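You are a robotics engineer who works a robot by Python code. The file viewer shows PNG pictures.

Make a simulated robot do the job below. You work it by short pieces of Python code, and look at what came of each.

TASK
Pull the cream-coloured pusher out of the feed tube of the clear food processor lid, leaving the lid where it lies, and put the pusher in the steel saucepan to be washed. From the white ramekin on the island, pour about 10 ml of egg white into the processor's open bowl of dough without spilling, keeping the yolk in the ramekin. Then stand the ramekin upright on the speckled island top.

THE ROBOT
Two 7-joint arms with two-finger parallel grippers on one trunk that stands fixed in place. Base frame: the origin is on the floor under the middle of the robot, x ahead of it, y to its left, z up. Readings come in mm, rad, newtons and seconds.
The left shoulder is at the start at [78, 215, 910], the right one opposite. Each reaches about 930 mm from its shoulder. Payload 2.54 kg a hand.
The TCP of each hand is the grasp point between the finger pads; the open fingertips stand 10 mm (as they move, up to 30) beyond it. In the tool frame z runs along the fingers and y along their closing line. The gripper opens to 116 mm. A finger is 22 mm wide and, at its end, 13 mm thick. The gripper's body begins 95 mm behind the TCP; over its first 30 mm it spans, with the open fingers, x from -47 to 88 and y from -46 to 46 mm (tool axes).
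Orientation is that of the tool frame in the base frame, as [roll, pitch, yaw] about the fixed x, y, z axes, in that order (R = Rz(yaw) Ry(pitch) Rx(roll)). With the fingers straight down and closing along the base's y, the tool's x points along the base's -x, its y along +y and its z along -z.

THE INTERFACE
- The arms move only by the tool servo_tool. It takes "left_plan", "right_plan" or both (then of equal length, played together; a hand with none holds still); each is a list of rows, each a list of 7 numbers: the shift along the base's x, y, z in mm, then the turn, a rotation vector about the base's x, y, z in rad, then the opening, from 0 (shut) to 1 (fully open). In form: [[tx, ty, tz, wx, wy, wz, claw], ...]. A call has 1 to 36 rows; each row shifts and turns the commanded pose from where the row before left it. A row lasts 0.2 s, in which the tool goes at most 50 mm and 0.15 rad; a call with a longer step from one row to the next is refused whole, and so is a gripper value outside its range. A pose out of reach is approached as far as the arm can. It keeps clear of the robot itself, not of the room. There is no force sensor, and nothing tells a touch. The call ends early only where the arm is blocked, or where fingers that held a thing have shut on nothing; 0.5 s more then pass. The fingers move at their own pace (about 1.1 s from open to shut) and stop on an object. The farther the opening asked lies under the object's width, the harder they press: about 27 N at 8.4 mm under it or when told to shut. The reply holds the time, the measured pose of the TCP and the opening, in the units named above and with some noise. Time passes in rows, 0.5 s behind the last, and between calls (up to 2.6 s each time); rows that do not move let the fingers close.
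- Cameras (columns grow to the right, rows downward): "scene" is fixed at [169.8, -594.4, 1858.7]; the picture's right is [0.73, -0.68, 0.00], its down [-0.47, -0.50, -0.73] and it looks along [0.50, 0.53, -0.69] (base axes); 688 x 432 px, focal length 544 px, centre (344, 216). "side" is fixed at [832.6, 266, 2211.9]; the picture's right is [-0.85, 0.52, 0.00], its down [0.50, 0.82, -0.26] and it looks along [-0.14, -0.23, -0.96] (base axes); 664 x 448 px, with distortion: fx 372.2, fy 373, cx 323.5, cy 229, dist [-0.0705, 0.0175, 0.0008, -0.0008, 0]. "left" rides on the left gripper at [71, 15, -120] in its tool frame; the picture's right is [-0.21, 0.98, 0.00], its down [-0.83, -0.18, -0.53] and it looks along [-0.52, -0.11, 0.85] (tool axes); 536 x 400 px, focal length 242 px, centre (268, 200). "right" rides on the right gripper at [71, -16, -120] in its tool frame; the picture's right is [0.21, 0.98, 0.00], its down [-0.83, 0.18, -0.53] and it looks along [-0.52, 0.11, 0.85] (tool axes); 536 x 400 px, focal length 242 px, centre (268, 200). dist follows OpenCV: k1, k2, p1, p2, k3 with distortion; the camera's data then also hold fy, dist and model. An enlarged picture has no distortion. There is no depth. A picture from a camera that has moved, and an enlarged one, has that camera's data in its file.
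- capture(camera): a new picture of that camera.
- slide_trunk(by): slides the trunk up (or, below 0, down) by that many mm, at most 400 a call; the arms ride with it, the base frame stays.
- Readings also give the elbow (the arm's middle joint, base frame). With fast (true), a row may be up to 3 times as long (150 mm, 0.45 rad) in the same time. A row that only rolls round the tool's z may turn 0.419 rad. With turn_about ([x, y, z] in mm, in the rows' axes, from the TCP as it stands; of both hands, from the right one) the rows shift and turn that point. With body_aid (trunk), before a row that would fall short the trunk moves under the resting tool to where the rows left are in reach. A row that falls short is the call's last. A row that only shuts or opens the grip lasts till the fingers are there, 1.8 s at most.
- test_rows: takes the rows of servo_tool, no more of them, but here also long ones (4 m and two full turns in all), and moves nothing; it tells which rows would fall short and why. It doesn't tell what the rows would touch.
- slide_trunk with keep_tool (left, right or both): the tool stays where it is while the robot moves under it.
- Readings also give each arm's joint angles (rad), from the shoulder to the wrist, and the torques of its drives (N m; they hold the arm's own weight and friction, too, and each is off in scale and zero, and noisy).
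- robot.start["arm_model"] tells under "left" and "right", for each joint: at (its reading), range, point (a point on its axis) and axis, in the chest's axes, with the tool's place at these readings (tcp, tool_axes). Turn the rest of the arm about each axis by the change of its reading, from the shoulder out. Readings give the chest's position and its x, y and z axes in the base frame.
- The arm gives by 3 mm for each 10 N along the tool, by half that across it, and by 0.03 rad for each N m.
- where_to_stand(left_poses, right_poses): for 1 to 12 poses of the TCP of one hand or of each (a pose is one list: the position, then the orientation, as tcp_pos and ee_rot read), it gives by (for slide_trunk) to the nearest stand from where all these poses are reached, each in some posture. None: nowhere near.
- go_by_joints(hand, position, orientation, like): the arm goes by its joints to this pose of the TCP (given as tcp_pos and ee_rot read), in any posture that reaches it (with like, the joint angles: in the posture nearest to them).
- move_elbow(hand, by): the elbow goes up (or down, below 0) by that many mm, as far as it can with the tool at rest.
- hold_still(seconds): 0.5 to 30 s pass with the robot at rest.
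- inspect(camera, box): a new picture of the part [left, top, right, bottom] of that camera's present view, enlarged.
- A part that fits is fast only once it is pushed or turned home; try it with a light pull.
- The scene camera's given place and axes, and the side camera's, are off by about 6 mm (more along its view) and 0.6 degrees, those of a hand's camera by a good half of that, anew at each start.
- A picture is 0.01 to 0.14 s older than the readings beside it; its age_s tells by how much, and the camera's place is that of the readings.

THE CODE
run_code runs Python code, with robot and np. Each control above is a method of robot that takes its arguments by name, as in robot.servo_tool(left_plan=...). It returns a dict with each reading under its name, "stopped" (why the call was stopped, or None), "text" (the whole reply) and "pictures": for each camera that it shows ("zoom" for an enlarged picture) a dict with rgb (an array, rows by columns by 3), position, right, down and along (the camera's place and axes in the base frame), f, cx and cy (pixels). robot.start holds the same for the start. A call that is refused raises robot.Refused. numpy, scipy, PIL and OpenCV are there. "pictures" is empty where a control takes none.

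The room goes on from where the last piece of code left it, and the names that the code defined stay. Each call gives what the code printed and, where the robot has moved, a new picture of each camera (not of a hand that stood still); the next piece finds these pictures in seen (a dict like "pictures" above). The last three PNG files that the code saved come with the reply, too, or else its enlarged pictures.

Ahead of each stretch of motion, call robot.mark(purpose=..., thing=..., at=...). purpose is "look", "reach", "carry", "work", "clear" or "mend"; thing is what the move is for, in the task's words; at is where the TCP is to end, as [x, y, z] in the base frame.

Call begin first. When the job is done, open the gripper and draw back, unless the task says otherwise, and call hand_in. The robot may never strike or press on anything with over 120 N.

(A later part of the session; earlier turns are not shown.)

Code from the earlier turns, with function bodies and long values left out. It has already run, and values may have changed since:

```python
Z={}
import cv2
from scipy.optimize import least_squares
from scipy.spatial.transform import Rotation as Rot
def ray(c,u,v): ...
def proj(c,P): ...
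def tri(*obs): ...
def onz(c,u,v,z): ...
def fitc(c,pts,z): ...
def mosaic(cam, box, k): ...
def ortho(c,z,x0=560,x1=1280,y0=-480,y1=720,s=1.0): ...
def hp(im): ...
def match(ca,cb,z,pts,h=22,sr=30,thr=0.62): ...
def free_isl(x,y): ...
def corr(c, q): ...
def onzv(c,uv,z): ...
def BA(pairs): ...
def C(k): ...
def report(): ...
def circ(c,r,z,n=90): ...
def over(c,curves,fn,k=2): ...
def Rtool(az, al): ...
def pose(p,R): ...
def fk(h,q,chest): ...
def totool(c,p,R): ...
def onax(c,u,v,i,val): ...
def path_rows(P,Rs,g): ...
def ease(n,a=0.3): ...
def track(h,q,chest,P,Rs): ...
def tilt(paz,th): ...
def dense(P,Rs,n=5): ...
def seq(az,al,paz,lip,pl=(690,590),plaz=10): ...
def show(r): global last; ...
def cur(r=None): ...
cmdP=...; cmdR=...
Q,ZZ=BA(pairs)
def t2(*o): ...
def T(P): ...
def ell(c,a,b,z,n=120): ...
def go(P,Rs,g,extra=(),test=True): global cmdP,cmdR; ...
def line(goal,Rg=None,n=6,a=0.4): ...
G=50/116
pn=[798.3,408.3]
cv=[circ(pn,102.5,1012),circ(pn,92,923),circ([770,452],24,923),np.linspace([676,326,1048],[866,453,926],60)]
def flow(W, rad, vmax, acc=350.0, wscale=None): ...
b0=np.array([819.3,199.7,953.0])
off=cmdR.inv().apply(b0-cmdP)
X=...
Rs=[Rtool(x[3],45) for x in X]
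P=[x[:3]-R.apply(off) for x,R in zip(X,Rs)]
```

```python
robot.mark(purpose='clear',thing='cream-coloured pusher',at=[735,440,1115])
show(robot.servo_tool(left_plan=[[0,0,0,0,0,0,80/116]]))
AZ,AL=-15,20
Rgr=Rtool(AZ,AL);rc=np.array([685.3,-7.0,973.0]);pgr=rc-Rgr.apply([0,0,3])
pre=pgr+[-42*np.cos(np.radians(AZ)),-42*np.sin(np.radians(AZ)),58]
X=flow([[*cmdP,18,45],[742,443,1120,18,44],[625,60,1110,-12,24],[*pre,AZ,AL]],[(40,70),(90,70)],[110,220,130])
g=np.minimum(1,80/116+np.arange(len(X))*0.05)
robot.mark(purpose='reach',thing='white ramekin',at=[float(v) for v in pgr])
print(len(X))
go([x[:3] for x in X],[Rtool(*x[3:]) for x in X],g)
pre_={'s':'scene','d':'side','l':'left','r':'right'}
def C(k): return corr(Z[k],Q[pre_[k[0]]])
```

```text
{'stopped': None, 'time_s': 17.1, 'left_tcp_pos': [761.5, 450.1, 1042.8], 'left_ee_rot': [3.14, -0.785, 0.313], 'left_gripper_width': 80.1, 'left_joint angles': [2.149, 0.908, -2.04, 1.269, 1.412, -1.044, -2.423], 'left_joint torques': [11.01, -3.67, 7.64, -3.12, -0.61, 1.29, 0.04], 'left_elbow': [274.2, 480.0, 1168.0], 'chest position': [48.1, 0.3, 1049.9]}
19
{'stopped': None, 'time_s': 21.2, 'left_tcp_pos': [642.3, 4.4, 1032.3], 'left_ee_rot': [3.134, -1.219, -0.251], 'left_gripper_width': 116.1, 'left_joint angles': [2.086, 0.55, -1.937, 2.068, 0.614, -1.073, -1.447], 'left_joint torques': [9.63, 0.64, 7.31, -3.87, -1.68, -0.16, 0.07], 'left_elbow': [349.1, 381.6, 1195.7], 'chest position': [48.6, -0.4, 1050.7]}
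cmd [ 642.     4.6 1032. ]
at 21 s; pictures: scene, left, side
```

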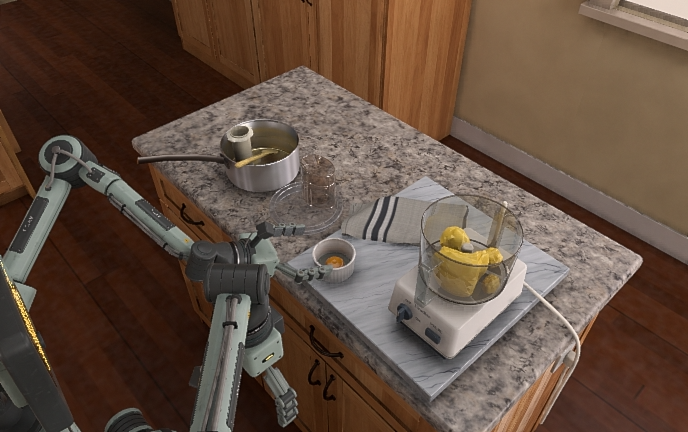

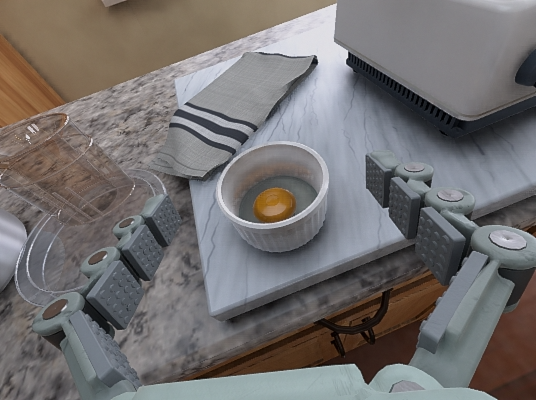

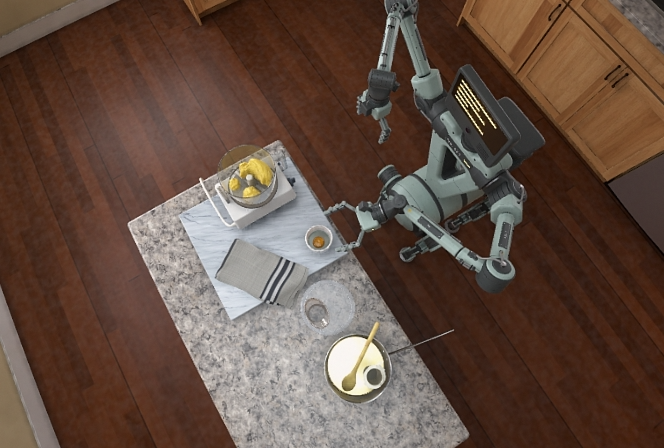

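```python
p5,R5=cur()
def avg(cam,box,n=4):
    zs=[robot.inspect(camera=cam,box=box)['pictures']['zoom'] for _ in range(n)]
    z=dict(zs[0]);a=np.array([q['rgb'] for q in zs],float);print(cam,'noise',a.std(0).mean().round(2))
    z['rgb']=a.mean(0).round().astype(np.uint8);return z
Z['l_5']=avg('left',[205,135,340,257],2)
Z['l_5b']=avg('left',[228,165,322,232],2)
def crop(c,box,k,lo=None,hi=None):
    l,t,r,b=box;d=dict(c);im=c['rgb'][t:b,l:r].astype(np.float32)
    if lo is not None: im=(im-lo)*255/(hi-lo)
    d['rgb']=np.clip(cv2.resize(im,None,fx=k,fy=k,interpolation=cv2.INTER_CUBIC),0,255).astype(np.uint8)
    d['f']=c['f']*k;d['cx']=(c['cx']-l)*k;d['cy']=(c['cy']-t)*k;return d
Z['d_r2']=crop(Z['d_ram'],[220,115,430,320],5,50,200)
over(C('l_5'),[],'a.png');over(C('l_5b'),[],'b.png');over(C('d_r2'),[],'c.png',1)
```

```text
left noise 4.18
left noise 1.33
at 21 s; pictures: a.png, b.png, c.png
```

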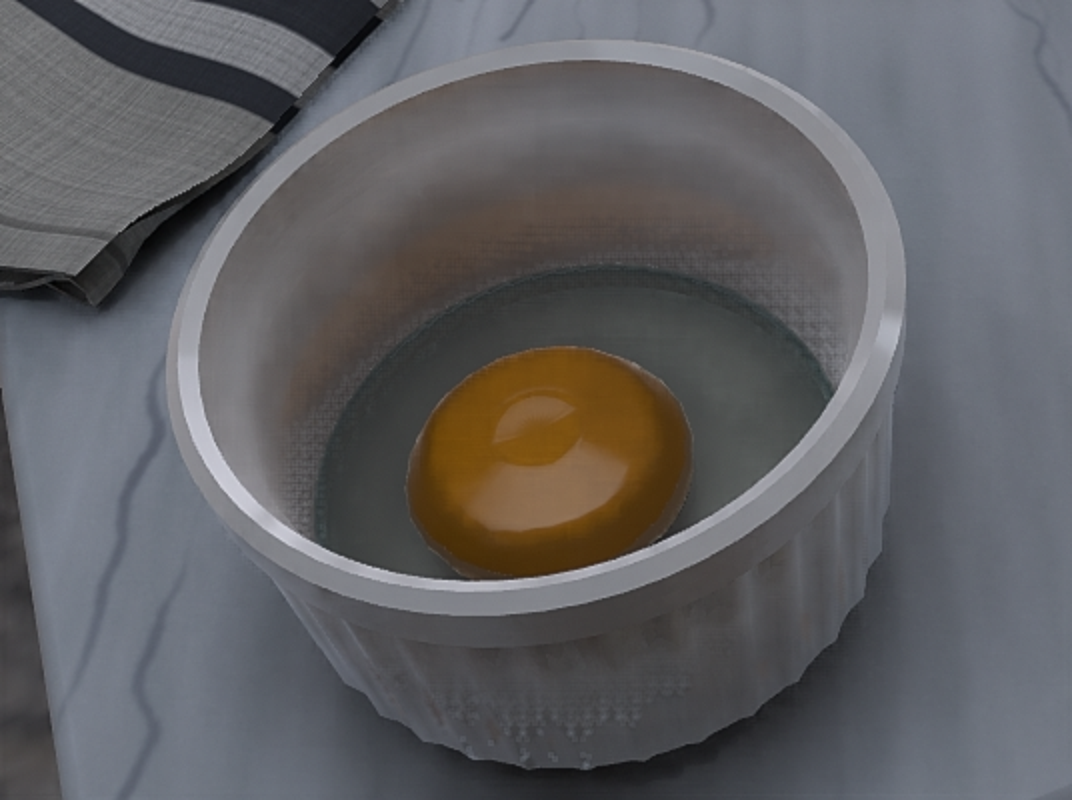

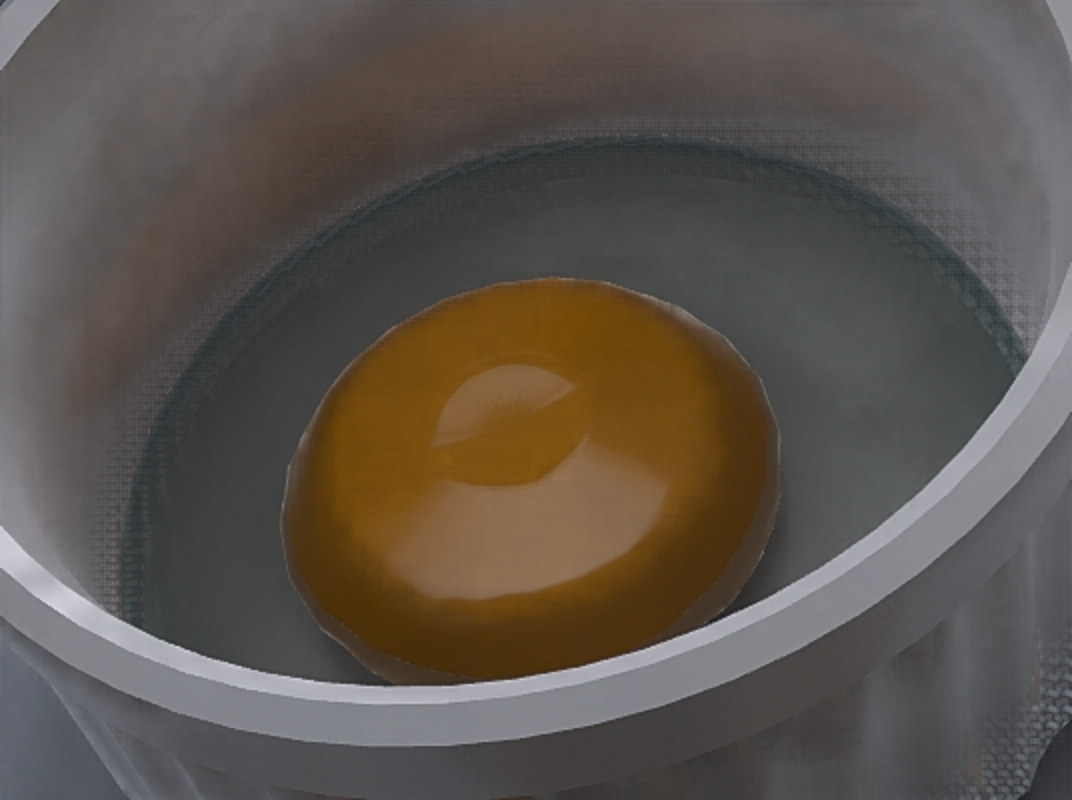

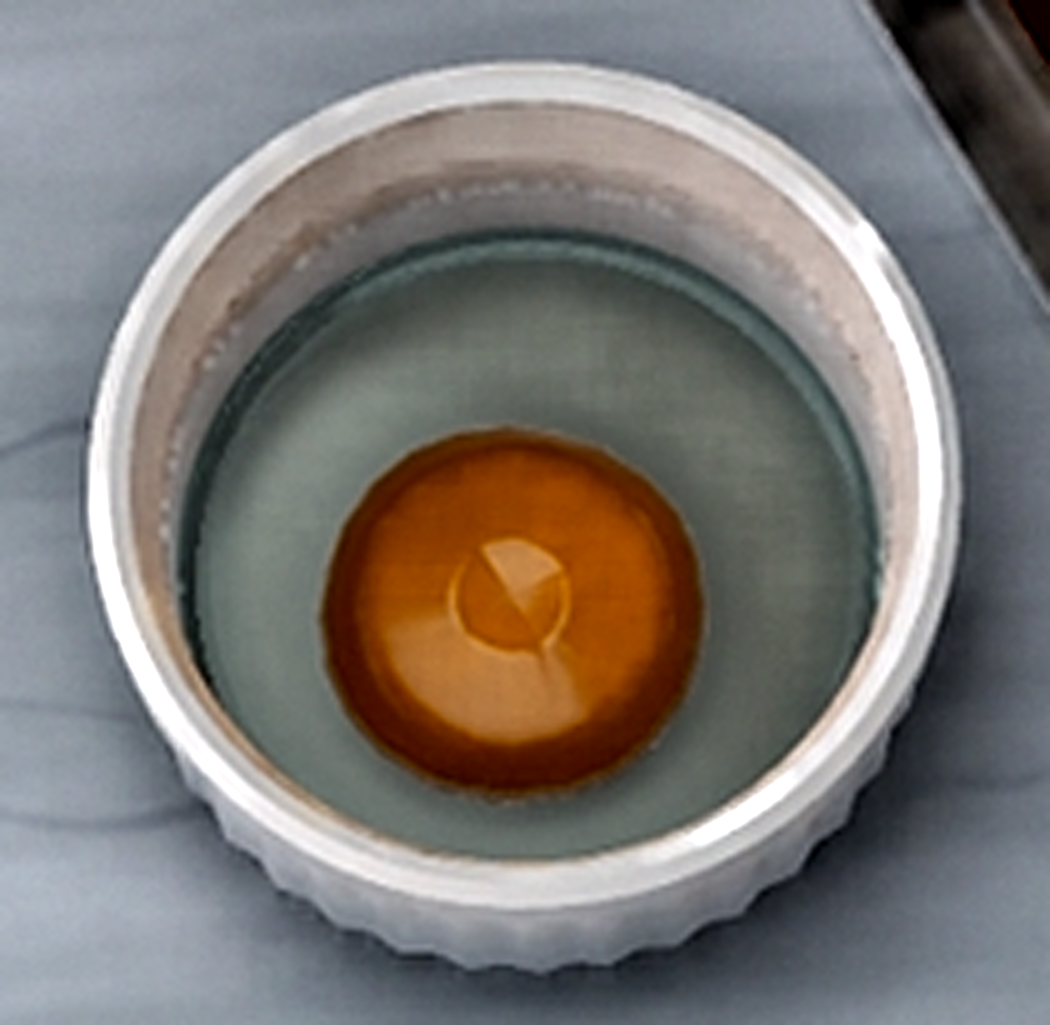

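```python
def rs(c,pts,k): return (c,np.array(pts,float)/k)
L5,L5b,Dr,Sr=C('l_5'),C('l_5b'),C('d_r2'),C('s_ram')
obs={'rim':[(0,*rs(L5,[(198,360),(590,60),(868,265),(468,580),(320,152),(800,121),(760,482),(270,511)],2)),
            (1,*rs(Dr,[(131,480),(535,101),(915,470),(530,860)],1)),
            (2,*rs(Sr,[(432,352),(678,173),(918,352),(676,532)],2))],
 'liq':[(0,*rs(L5b,[(120,560),(160,412),(270,268),(420,178),(640,136),(830,173),(950,250),(1024,348)],2)),
        (1,*rs(Dr,[(176,570),(240,378),(370,265),(530,229),(700,270),(825,390),(882,560)],1)),
        (2,*rs(Sr,[(682,338),(480,450),(884,446)],2))],
 'floor':[(0,*rs(L5b,[(660,176),(550,182),(460,205),(780,188),(350,265),(235,380)],2)),
          (1,*rs(Dr,[(530,262),(400,288),(690,300),(810,420),(855,570)],1)),
          (2,*rs(Sr,[(682,354),(590,370)],2))]}
def f(x):
    r=[]
    for j,k in enumerate(obs):
        for v,c,uv in obs[k]:
            P=onzv(c,uv,x[6+2*j+1]);r.append(np.linalg.norm(P[:,:2]-x[2*v:2*v+2],axis=1)-x[6+2*j])
    cen=x[:6].reshape(3,2);r.append((cen-cen.mean(0)).ravel()*0.2)
    return np.concatenate(r)
s=least_squares(f,[685,-7]*3+[41,999,38,962,36,957]);print(s.x.round(2),s.fun.round(2))
print('yolk',fitc(Dr,[(322,610),(705,610),(512,426),(512,800)],963),tri((L5b,256,208),(Dr,512,596),(Sr,341,226)))
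cv=[circ(s.x[:2],s.x[6+2*j],s.x[7+2*j],120) for j in range(3)]
over(crop(L5b,[0,0,536,400],2,40,130),cv,'a.png',1)
```

```text
[ 681.92   -5.37  684.93   -7.37  684.38   -8.34   41.5  1001.72   37.98  963.55   34.96  961.85] [ 0.13 -0.36 -0.24  0.1  -0.43  0.65  0.2  -0.02 -0.02  0.01 -0.33 -0.48  0.57  0.37 -0.05 -0.12  0.47  0.27  0.56  0.35 -0.02 -0.18 -0.24 -0.06  0.31 -0.03
  0.11 -0.06  0.12 -0.24  0.32 -0.58 -0.98 -0.12 -0.17 -0.02  0.09  0.77 -0.36 -0.59 -0.31 -0.21  0.05 -0.1   0.42  0.11  0.32 -0.36  0.33  0.24 -0.07  0.13
 -0.26]
yolk (array([689. ,  -4. ,  20.8]), np.float64(0.04)) (array([688.7,  -3.7, 967.4]), [1.1, 0.9, 0.4])
at 21 s; pictures: a.png
```

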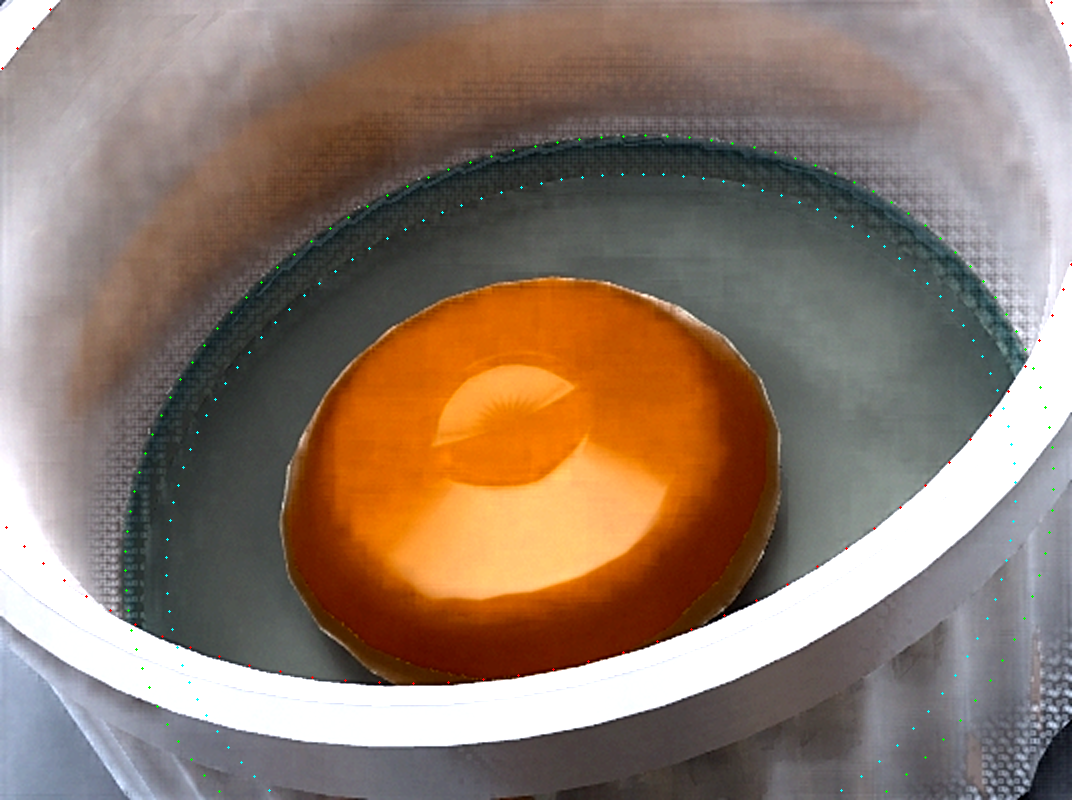

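```python
rc=np.array([685.0,-6.5,973.5]);pgr=rc-Rgr.apply([0,0,3])
robot.mark(purpose='reach',thing='white ramekin',at=[float(v) for v in pgr])
G=78/116
go(*line(pgr,n=6),1.0,extra=[[0,0,0,0,0,0,G]])
p6,R6=cur()
Z['l_6']=robot.inspect(camera='left',box=[130,70,410,280])['pictures']['zoom']
Z['s_6']=robot.inspect(camera='scene',box=[295,225,375,295])['pictures']['zoom']
Z['d_6']=robot.inspect(camera='side',box=[280,205,360,275])['pictures']['zoom']
over(C('l_6'),[],'a.png');over(C('s_6'),[],'b.png',1);over(C('d_6'),[],'c.png',1)
```

```text
{'stopped': None, 'time_s': 23.6, 'left_tcp_pos': [679.9, -5.4, 975.2], 'left_ee_rot': [3.134, -1.219, -0.252], 'left_gripper_width': 88.1, 'left_joint angles': [1.941, 0.487, -1.977, 1.941, 0.459, -1.025, -1.4], 'left_joint torques': [11.58, 0.83, 7.68, -2.21, -1.48, -0.28, 0.08], 'left_elbow': [378.5, 361.4, 1159.0], 'chest position': [48.6, -0.4, 1050.7]}
cmd [682.3  -5.8 974.5]
at 24 s; pictures: scene, left, side, a.png, b.png, c.png
```

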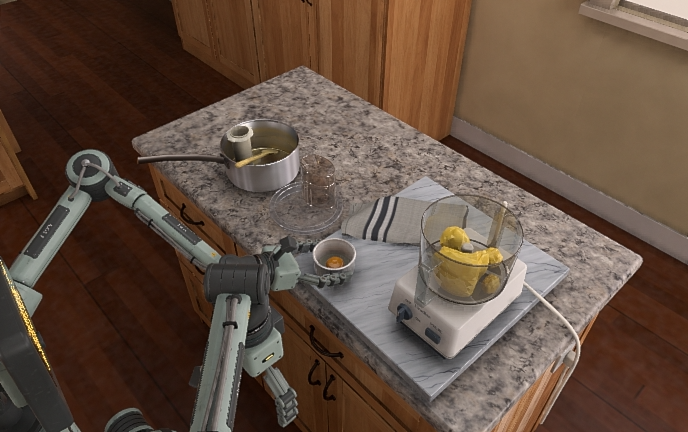

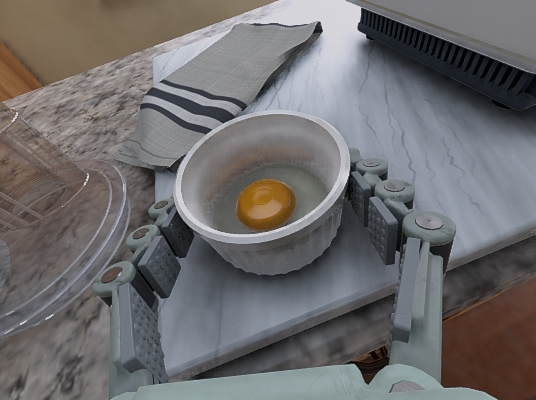

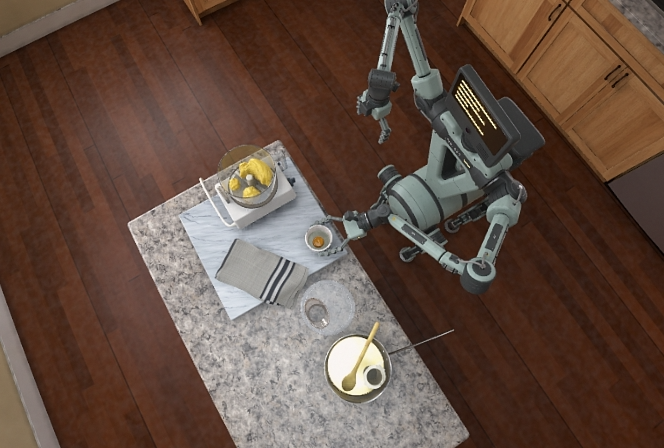

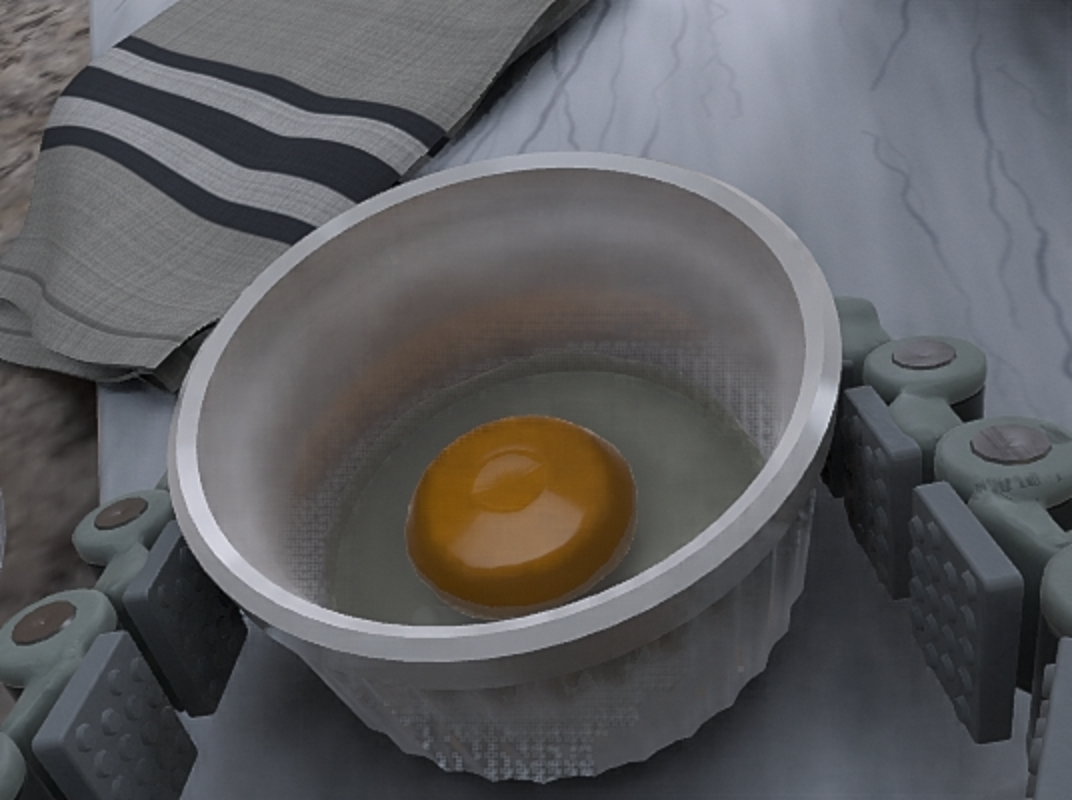

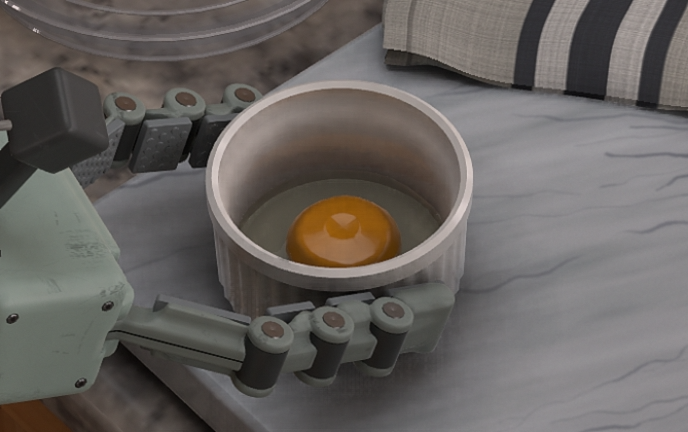

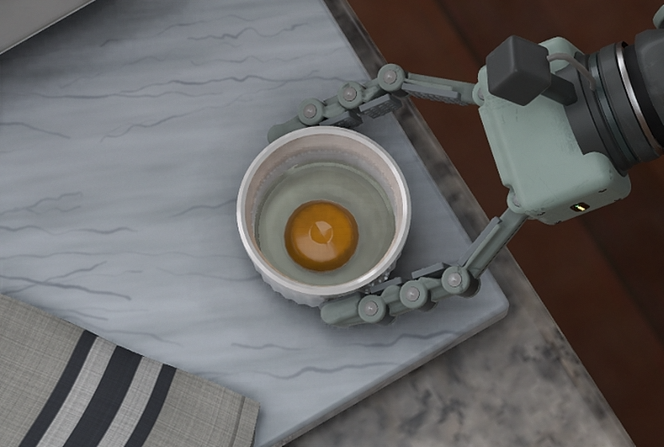

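```python
L6=C('l_6')
def edge_fit(c,curve,nrm,w=4,sign=0):
    # refine projected curve points to the strongest edge along the picture normal
    g=cv2.GaussianBlur(cv2.cvtColor(c['rgb'],cv2.COLOR_RGB2GRAY).astype(np.float32),(0,0),0.7)
    uv=proj(c,curve);n=proj(c,curve+nrm*0.5)-uv;n/=np.linalg.norm(n,axis=1)[:,None]
    t=np.arange(-w,w+.01,0.1);S=uv[:,None]+n[:,None]*t[None,:,None]-0.5
    I=cv2.remap(g,S[...,0].astype(np.float32),S[...,1].astype(np.float32),cv2.INTER_CUBIC)
    d=I[:,10:]-I[:,:-10];d=np.abs(d) if sign==0 else d*sign
    j=d.argmax(1);return uv+n*t[j+5][:,None],d.max(1)
RI=41.4
def plane_pts(c,uv,o,R):
    return onzv(totool(c,o,R),uv,0.0)
def fit_rim(c,o,R,w=4,free=True):
    for it in range(3):
        cv=circ([0,0],RI,0,100);uv,stg=edge_fit(c,R.apply(cv)+o,R.apply(cv/RI),w if it==0 else 2,1)
        uv=uv[stg>6]
        def f(x):
            return np.r_[np.linalg.norm(plane_pts(c,uv,o+x[:3],R*Rot.from_rotvec([x[3],x[4],0]))[:,:2],axis=1)-RI,x[3:]*(0.01 if free else 1e4)]
        s=least_squares(f,np.zeros(5),loss='soft_l1',f_scale=0.1,x_scale=[1,1,1,.02,.02])
        o=o+s.x[:3];R=R*Rot.from_rotvec([s.x[3],s.x[4],0])
    return o,R,np.median(np.abs(s.fun)),len(uv)
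print(fitc(L6,np.array([(196,440),(570,167),(804,350),(435,626)])/2,1000))
c0=fitc(L6,np.array([(196,440),(570,167),(804,350),(435,626)])/2,1000)[0]
o6,Rr6,e,n=fit_rim(L6,np.array([c0[0],c0[1],1000.]),Rot.from_euler('z',AZ,degrees=True));print(o6,Rr6.apply([0,0,1]),e,n)
o5,Rr5,e,n=fit_rim(L5,np.array([682,-5.4,1001.7]),Rot.from_euler('z',AZ,degrees=True));print(o5,Rr5.apply([0,0,1]),e,n)
oT=R6.inv().apply(o6-p6);RT=R6.inv()*Rr6;print(oT,RT.apply([0,0,1]))
Z['l_6b']=avg('left',[200,148,335,240],4)
L6b=totool(C('l_6b'),o6,Rr6)
cv=[circ([0,0],38,-38.2),circ([0,0],37.5,-43)]
over(crop(L6b,[0,0,536,400],2,40,140),cv,'a.png',1)
Z['d_r6']=crop(avg('side',[280,205,360,275],4),[220,115,430,320],5,50,200);over(C('d_r6'),[],'b.png',1)
Z['s_r6']=crop(avg('scene',[295,225,375,295],4),[195,70,485,290],4,50,170);over(C('s_r6'),[],'c.png',1)
```

```text
(array([684.1,  -5.8,  42. ]), np.float64(0.09))
[ 682.60777368   -5.77910507 1001.16345875] [-0.00059319  0.0011218   0.99999919] 0.02717338032410055 100
[ 681.75824106   -5.13173437 1001.64878993] [-0.00117301 -0.00109306  0.99999871] 0.02645052693820915 100
[25.3094927  -0.25945578 -6.39837565] [ 0.93846015  0.00168393 -0.34538342]
left noise 5.97
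side noise 0.69
scene noise 0.67
at 29 s; pictures: a.png, b.png, c.png
```

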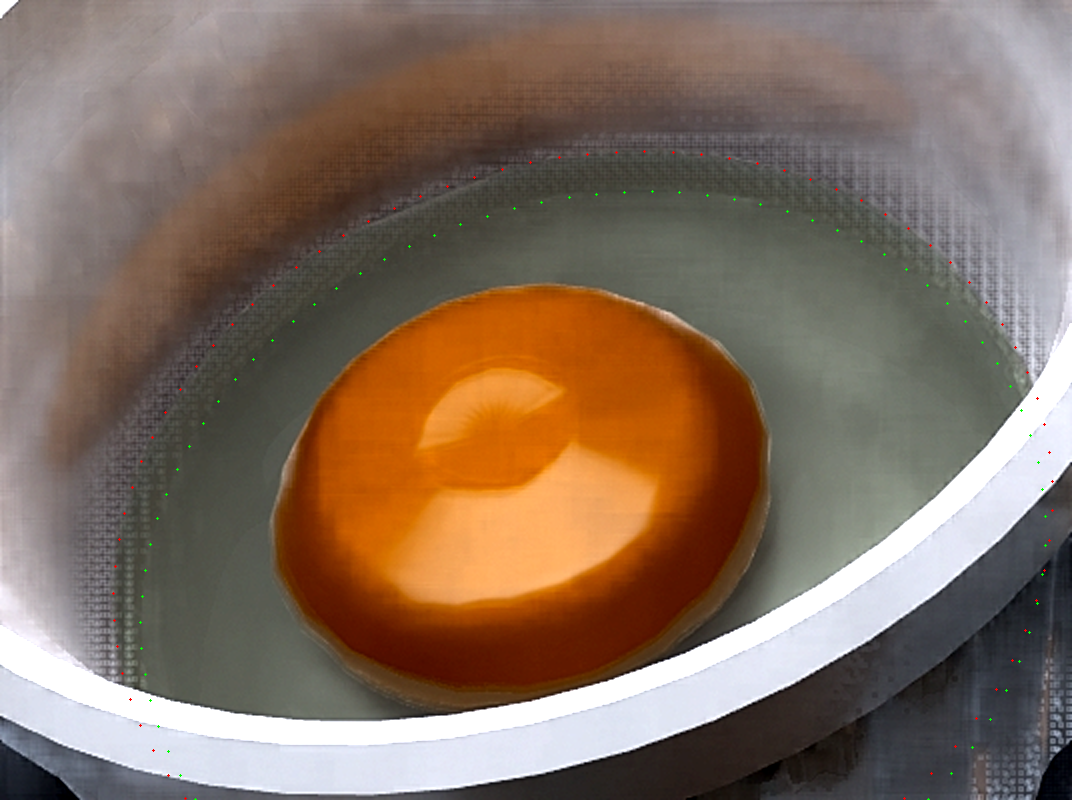

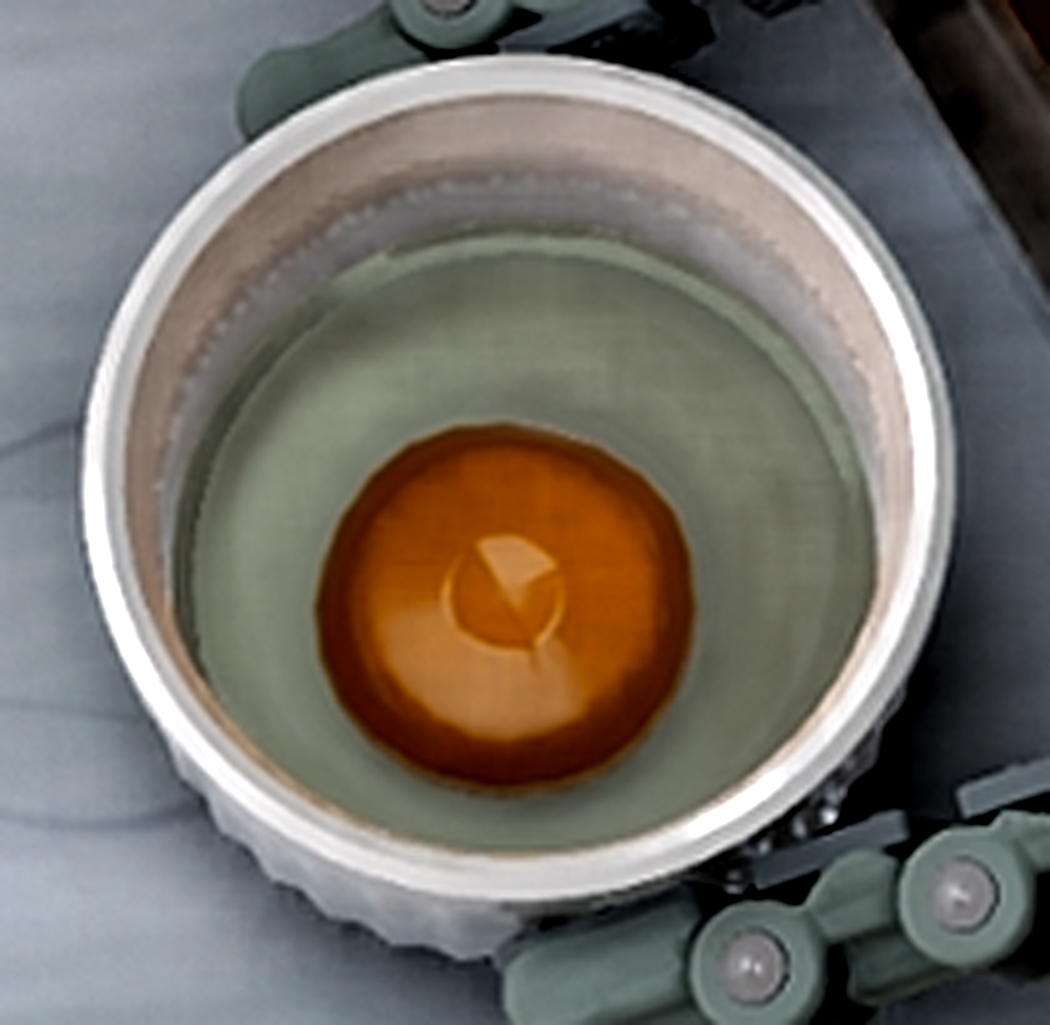

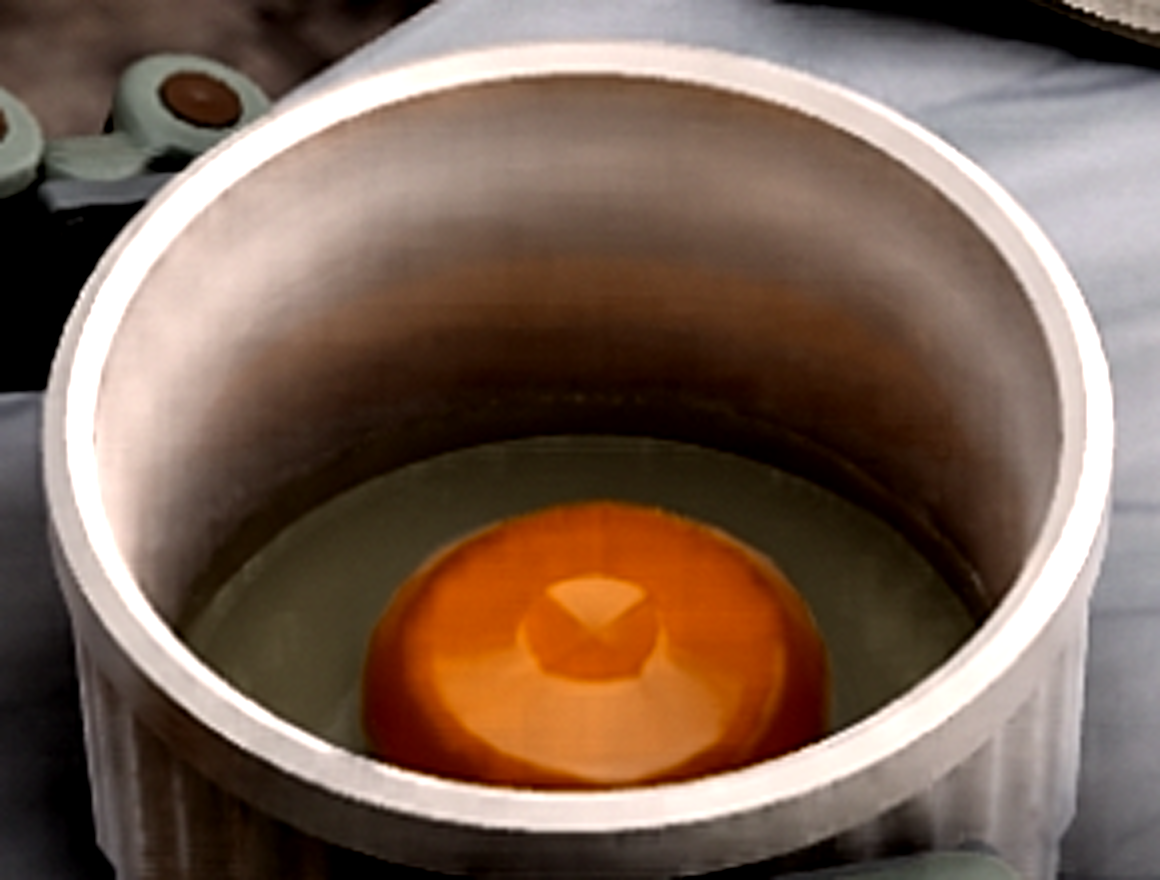

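```python
def vol(th,h=0.0,H=43.0,rb=37.5,rt=RI):
    # liquid volume (ml) with the surface h above the inner lip at tilt th (deg)
    t=np.radians(th);z=-(np.arange(400)+.5)/400*H;r=rt+(rt-rb)*z/H
    x0=rt+(z*np.cos(t)-h)/np.sin(t);q=np.clip(x0/r,-1,1)
    return float((r*r*(np.arccos(q)-q*np.sqrt(1-q*q))).mean()*H/1000)
print({th:round(vol(th),1) for th in range(40,84,2)})
oT=Rgr.inv().apply(np.array([685.3,-7.3,999.5])-pgr)  # rim centre in the commanded tool frame
print(oT)
def pour_pose(lip,th,az,dl):
    paz=az+dl;T=tilt(paz,th);R=T*Rtool(az,AL);u=np.array([np.cos(np.radians(paz)),np.sin(np.radians(paz)),0])
    return np.array(lip)-T.apply(44*u)-R.apply(oT),R
# hand + ramekin point cloud in the tool frame
def boxp(x,y,z,n=7): return np.array(np.meshgrid(np.linspace(*x,n),np.linspace(*y,n),np.linspace(*z,n))).reshape(3,-1).T
RTn=Rtool(0,AL).inv()
cloud=dict(ram=np.vstack([RTn.apply(circ([0,0],46+z*0.06,z,60))+oT for z in np.linspace(0,-50,8)]),
 fing=np.vstack([boxp((-13,13),(44*s_,66*s_),(-72,0),12) for s_ in(1,-1)]+[boxp((-11,11),(44*s_,57*s_),(0,16)) for s_ in(1,-1)]),
 body=np.vstack([boxp((-30,30),(-46,46),(-160,-95)),boxp((-62,-30),(-30,30),(-170,-110))]))
bc=np.array([786.0,-256.5]);rim=circ(bc,87,1188.5,200)
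from scipy.spatial import cKDTree
print('handle',tri((C('s_bowl'),262,213),(C('d_bowl'),468,73)),tri((C('s_bowl'),236,201),(C('d_bowl'),488,95)))
obst=cKDTree(np.vstack([rim,circ(bc,86,1170,100),circ(bc,85,1150,100),circ(bc,84,1120,100),boxp((655,700),(-270,-243),(1100,1180))]))
def clear(p,R): return {k:round(float(obst.query(R.apply(v)+p)[0].min()),0) for k,v in cloud.items()}
sh=np.array([78.6,214.6,1050.7])
for lip,az,dl in [([754,-234,1218],-15,75),([752,-240,1214],-15,75),([752,-240,1214],-13,78)]:
    print(lip,az,dl)
    for th in (35,45,55,60,65,70,75,80):
        p,R=pour_pose(np.array(lip)+[0,0,max(0,60-th)*0.6],th,az,dl);z=R.apply([0,0,1]);w=p-235*z
        print('  ',th,p.round(0),round(np.linalg.norm(w-sh)),round(np.degrees(np.arctan2(z[1],z[0]))),clear(p,R),{k:round((R.apply(v)+p)[:,2].min()) for k,v in cloud.items()})
```

```text
{40: 56.0, 42: 50.7, 44: 45.7, 46: 41.2, 48: 37.1, 50: 33.3, 52: 29.7, 54: 26.5, 56: 23.5, 58: 20.7, 60: 18.1, 62: 15.7, 64: 13.5, 66: 11.5, 68: 9.6, 70: 7.8, 72: 6.3, 74: 4.8, 76: 3.5, 78: 2.4, 80: 1.4, 82: 0.6}
[24.60193503  0.69509495 -5.42565344]
handle (array([ 664.4, -266.1, 1181.2]), [0.0, 0.0]) (array([ 660.7, -245.4, 1179.3]), [0.1, 0.1])
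[754, -234, 1218] -15 75
   35 [ 726. -276. 1238.] 666 -30 {'ram': 14.0, 'fing': 13.0, 'body': 64.0} {'ram': 1193, 'fing': 1192, 'body': 1223}
   45 [ 727. -275. 1241.] 664 -34 {'ram': 14.0, 'fing': 9.0, 'body': 64.0} {'ram': 1192, 'fing': 1188, 'body': 1228}
   55 [ 728. -272. 1243.] 661 -39 {'ram': 15.0, 'fing': 6.0, 'body': 64.0} {'ram': 1193, 'fing': 1185, 'body': 1230}
   60 [ 729. -270. 1244.] 659 -41 {'ram': 15.0, 'fing': 5.0, 'body': 64.0} {'ram': 1194, 'fing': 1183, 'body': 1230}
   65 [ 730. -268. 1247.] 658 -43 {'ram': 19.0, 'fing': 5.0, 'body': 67.0} {'ram': 1198, 'fing': 1186, 'body': 1232}
   70 [ 732. -266. 1251.] 657 -45 {'ram': 22.0, 'fing': 7.0, 'body': 69.0} {'ram': 1202, 'fing': 1188, 'body': 1235}
   75 [ 733. -263. 1254.] 656 -46 {'ram': 25.0, 'fing': 9.0, 'body': 72.0} {'ram': 1206, 'fing': 1191, 'body': 1237}
   80 [ 735. -260. 1257.] 654 -48 {'ram': 29.0, 'fing': 11.0, 'body': 74.0} {'ram': 1210, 'fing': 1193, 'body': 1240}
[752, -240, 1214] -15 75
   35 [ 724. -282. 1234.] 666 -30 {'ram': 10.0, 'fing': 10.0, 'body': 58.0} {'ram': 1189, 'fing': 1188, 'body': 1219}
   45 [ 725. -281. 1237.] 664 -34 {'ram': 10.0, 'fing': 6.0, 'body': 58.0} {'ram': 1188, 'fing': 1184, 'body': 1224}
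   55 [ 726. -278. 1239.] 661 -39 {'ram': 10.0, 'fing': 3.0, 'body': 58.0} {'ram': 1189, 'fing': 1181, 'body': 1226}
   60 [ 727. -276. 1240.] 659 -41 {'ram': 11.0, 'fing': 2.0, 'body': 58.0} {'ram': 1190, 'fing': 1179, 'body': 1226}
   65 [ 728. -274. 1243.] 658 -43 {'ram': 14.0, 'fing': 3.0, 'body': 60.0} {'ram': 1194, 'fing': 1182, 'body': 1228}
   70 [ 730. -272. 1247.] 657 -45 {'ram': 17.0, 'fing': 3.0, 'body': 63.0} {'ram': 1198, 'fing': 1184, 'body': 1231}
   75 [ 731. -269. 1250.] 655 -46 {'ram': 20.0, 'fing': 5.0, 'body': 65.0} {'ram': 1202, 'fing': 1187, 'body': 1233}
   80 [ 733. -266. 1253.] 654 -48 {'ram': 24.0, 'fing': 7.0, 'body': 68.0} {'ram': 1206, 'fing': 1189, 'body': 1236}
[752, -240, 1214] -13 78
   35 [ 728. -284. 1234.] 667 -27 {'ram': 10.0, 'fing': 10.0, 'body': 52.0} {'ram': 1189, 'fing': 1187, 'body': 1215}
   45 [ 728. -283. 1236.] 662 -31 {'ram': 10.0, 'fing': 5.0, 'body': 51.0} {'ram': 1188, 'fing': 1183, 'body': 1219}
   55 [ 730. -280. 1239.] 657 -35 {'ram': 11.0, 'fing': 3.0, 'body': 50.0} {'ram': 1189, 'fing': 1180, 'body': 1221}
   60 [ 730. -278. 1240.] 654 -37 {'ram': 12.0, 'fing': 2.0, 'body': 50.0} {'ram': 1190, 'fing': 1178, 'body': 1221}
   65 [ 732. -276. 1243.] 652 -39 {'ram': 15.0, 'fing': 2.0, 'body': 52.0} {'ram': 1194, 'fing': 1180, 'body': 1223}
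   70 [ 733. -273. 1247.] 650 -40 {'ram': 18.0, 'fing': 3.0, 'body': 54.0} {'ram': 1198, 'fing': 1183, 'body': 1225}
   75 [ 734. -271. 1250.] 648 -42 {'ram': 21.0, 'fing': 4.0, 'body': 56.0} {'ram': 1202, 'fing': 1185, 'body': 1228}
   80 [ 735. -268. 1253.] 645 -43 {'ram': 25.0, 'fing': 6.0, 'body': 59.0} {'ram': 1206, 'fing': 1188, 'body': 1230}
at 29 s; pictures: none, as the robot has not moved
```

```python
DL=75;PAZ=AZ+DL
def pp(th): return pour_pose(np.array([755,-234,1226+max(0,56-th)*0.5]),th,AZ,DL)
pe,Re=pp(48)
X=flow([[*cmdP,0],[682,-8,1060,0],[688,-85,1250,0],[714,-235,1248,16],[*pe,48]],[(60,60),(100,70),(60,60)],[150,190,150,90],acc=300)
P=[x[:3] for x in X];Rs=[tilt(PAZ,x[3])*Rgr for x in X]
ok=True
for x,p,R in zip(X,P,Rs):
    c=clear(p,R);d=np.linalg.norm(p-235*R.apply([0,0,1])-sh);print(x.round(0),round(d),c);ok&=min(c.values())>=12 and d<678
if ok:
    robot.mark(purpose='carry',thing='white ramekin',at=[float(v) for v in pe])
    go(P,Rs,G)
    Z['l_7']=robot.inspect(camera='left',box=[130,70,410,280])['pictures']['zoom']
    Z['s_7']=robot.inspect(camera='scene',box=[385,160,535,300])['pictures']['zoom']
    Z['d_7']=robot.inspect(camera='side',box=[205,128,305,202])['pictures']['zoom']
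    over(C('l_7'),[],'a.png');over(C('s_7'),[],'b.png',1);over(C('d_7'),[],'c.png',2)
```

```text
[682.  -6. 975.   0.] 423 {'ram': 184.0, 'fing': 190.0, 'body': 229.0}
[682.  -6. 980.   0.] 423 {'ram': 180.0, 'fing': 186.0, 'body': 227.0}
[682.  -6. 997.   0.] 424 {'ram': 170.0, 'fing': 175.0, 'body': 222.0}
[ 682.   -8. 1024.    0.] 427 {'ram': 154.0, 'fing': 158.0, 'body': 214.0}
[ 682.  -12. 1055.    0.] 434 {'ram': 139.0, 'fing': 139.0, 'body': 208.0}
[ 683.  -20. 1087.    0.] 445 {'ram': 125.0, 'fing': 122.0, 'body': 201.0}
[ 684.  -33. 1121.    0.] 461 {'ram': 113.0, 'fing': 108.0, 'body': 189.0}
[ 685.  -46. 1154.    0.] 479 {'ram': 98.0, 'fing': 94.0, 'body': 181.0}
[ 686.  -61. 1187.    0.] 500 {'ram': 85.0, 'fing': 79.0, 'body': 177.0}
[ 689.  -80. 1215.    1.] 524 {'ram': 68.0, 'fing': 69.0, 'body': 167.0}
[ 692. -104. 1236.    3.] 548 {'ram': 52.0, 'fing': 60.0, 'body': 154.0}
[ 696. -131. 1247.    5.] 570 {'ram': 41.0, 'fing': 56.0, 'body': 139.0}
[ 700. -157. 1249.    8.] 588 {'ram': 35.0, 'fing': 52.0, 'body': 124.0}
[ 705. -183. 1249.   10.] 606 {'ram': 30.0, 'fing': 52.0, 'body': 112.0}
[ 709. -206. 1248.   14.] 622 {'ram': 26.0, 'fing': 37.0, 'body': 105.0}
[ 713. -225. 1248.   18.] 634 {'ram': 23.0, 'fing': 27.0, 'body': 98.0}
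[ 716. -238. 1248.   22.] 643 {'ram': 21.0, 'fing': 24.0, 'body': 93.0}
[ 718. -247. 1247.   26.] 650 {'ram': 21.0, 'fing': 20.0, 'body': 88.0}
[ 720. -253. 1247.   31.] 654 {'ram': 20.0, 'fing': 17.0, 'body': 85.0}
[ 722. -258. 1247.   35.] 657 {'ram': 20.0, 'fing': 16.0, 'body': 81.0}
[ 724. -263. 1247.   39.] 660 {'ram': 20.0, 'fing': 15.0, 'body': 78.0}
[ 726. -268. 1246.   43.] 663 {'ram': 19.0, 'fing': 14.0, 'body': 73.0}
[ 727. -272. 1246.   47.] 665 {'ram': 19.0, 'fing': 13.0, 'body': 69.0}
[ 728. -274. 1246.   48.] 666 {'ram': 19.0, 'fing': 12.0, 'body': 67.0}
{'stopped': None, 'time_s': 34.7, 'left_tcp_pos': [727.2, -274.4, 1246.9], 'left_ee_rot': [2.089, -0.601, 0.64], 'left_gripper_width': 88.1, 'left_joint angles': [2.084, -0.257, -1.466, 0.658, 1.449, -0.869, -1.759], 'left_joint torques': [13.18, 4.85, 4.22, -2.68, -0.85, 2.59, 0.09], 'left_elbow': [366.7, 109.4, 1215.2], 'chest position': [48.4, 0.4, 1050.3]}
cmd [ 728.  -274.  1246.1]
at 35 s; pictures: scene, left, side, a.png, b.png, c.png
```

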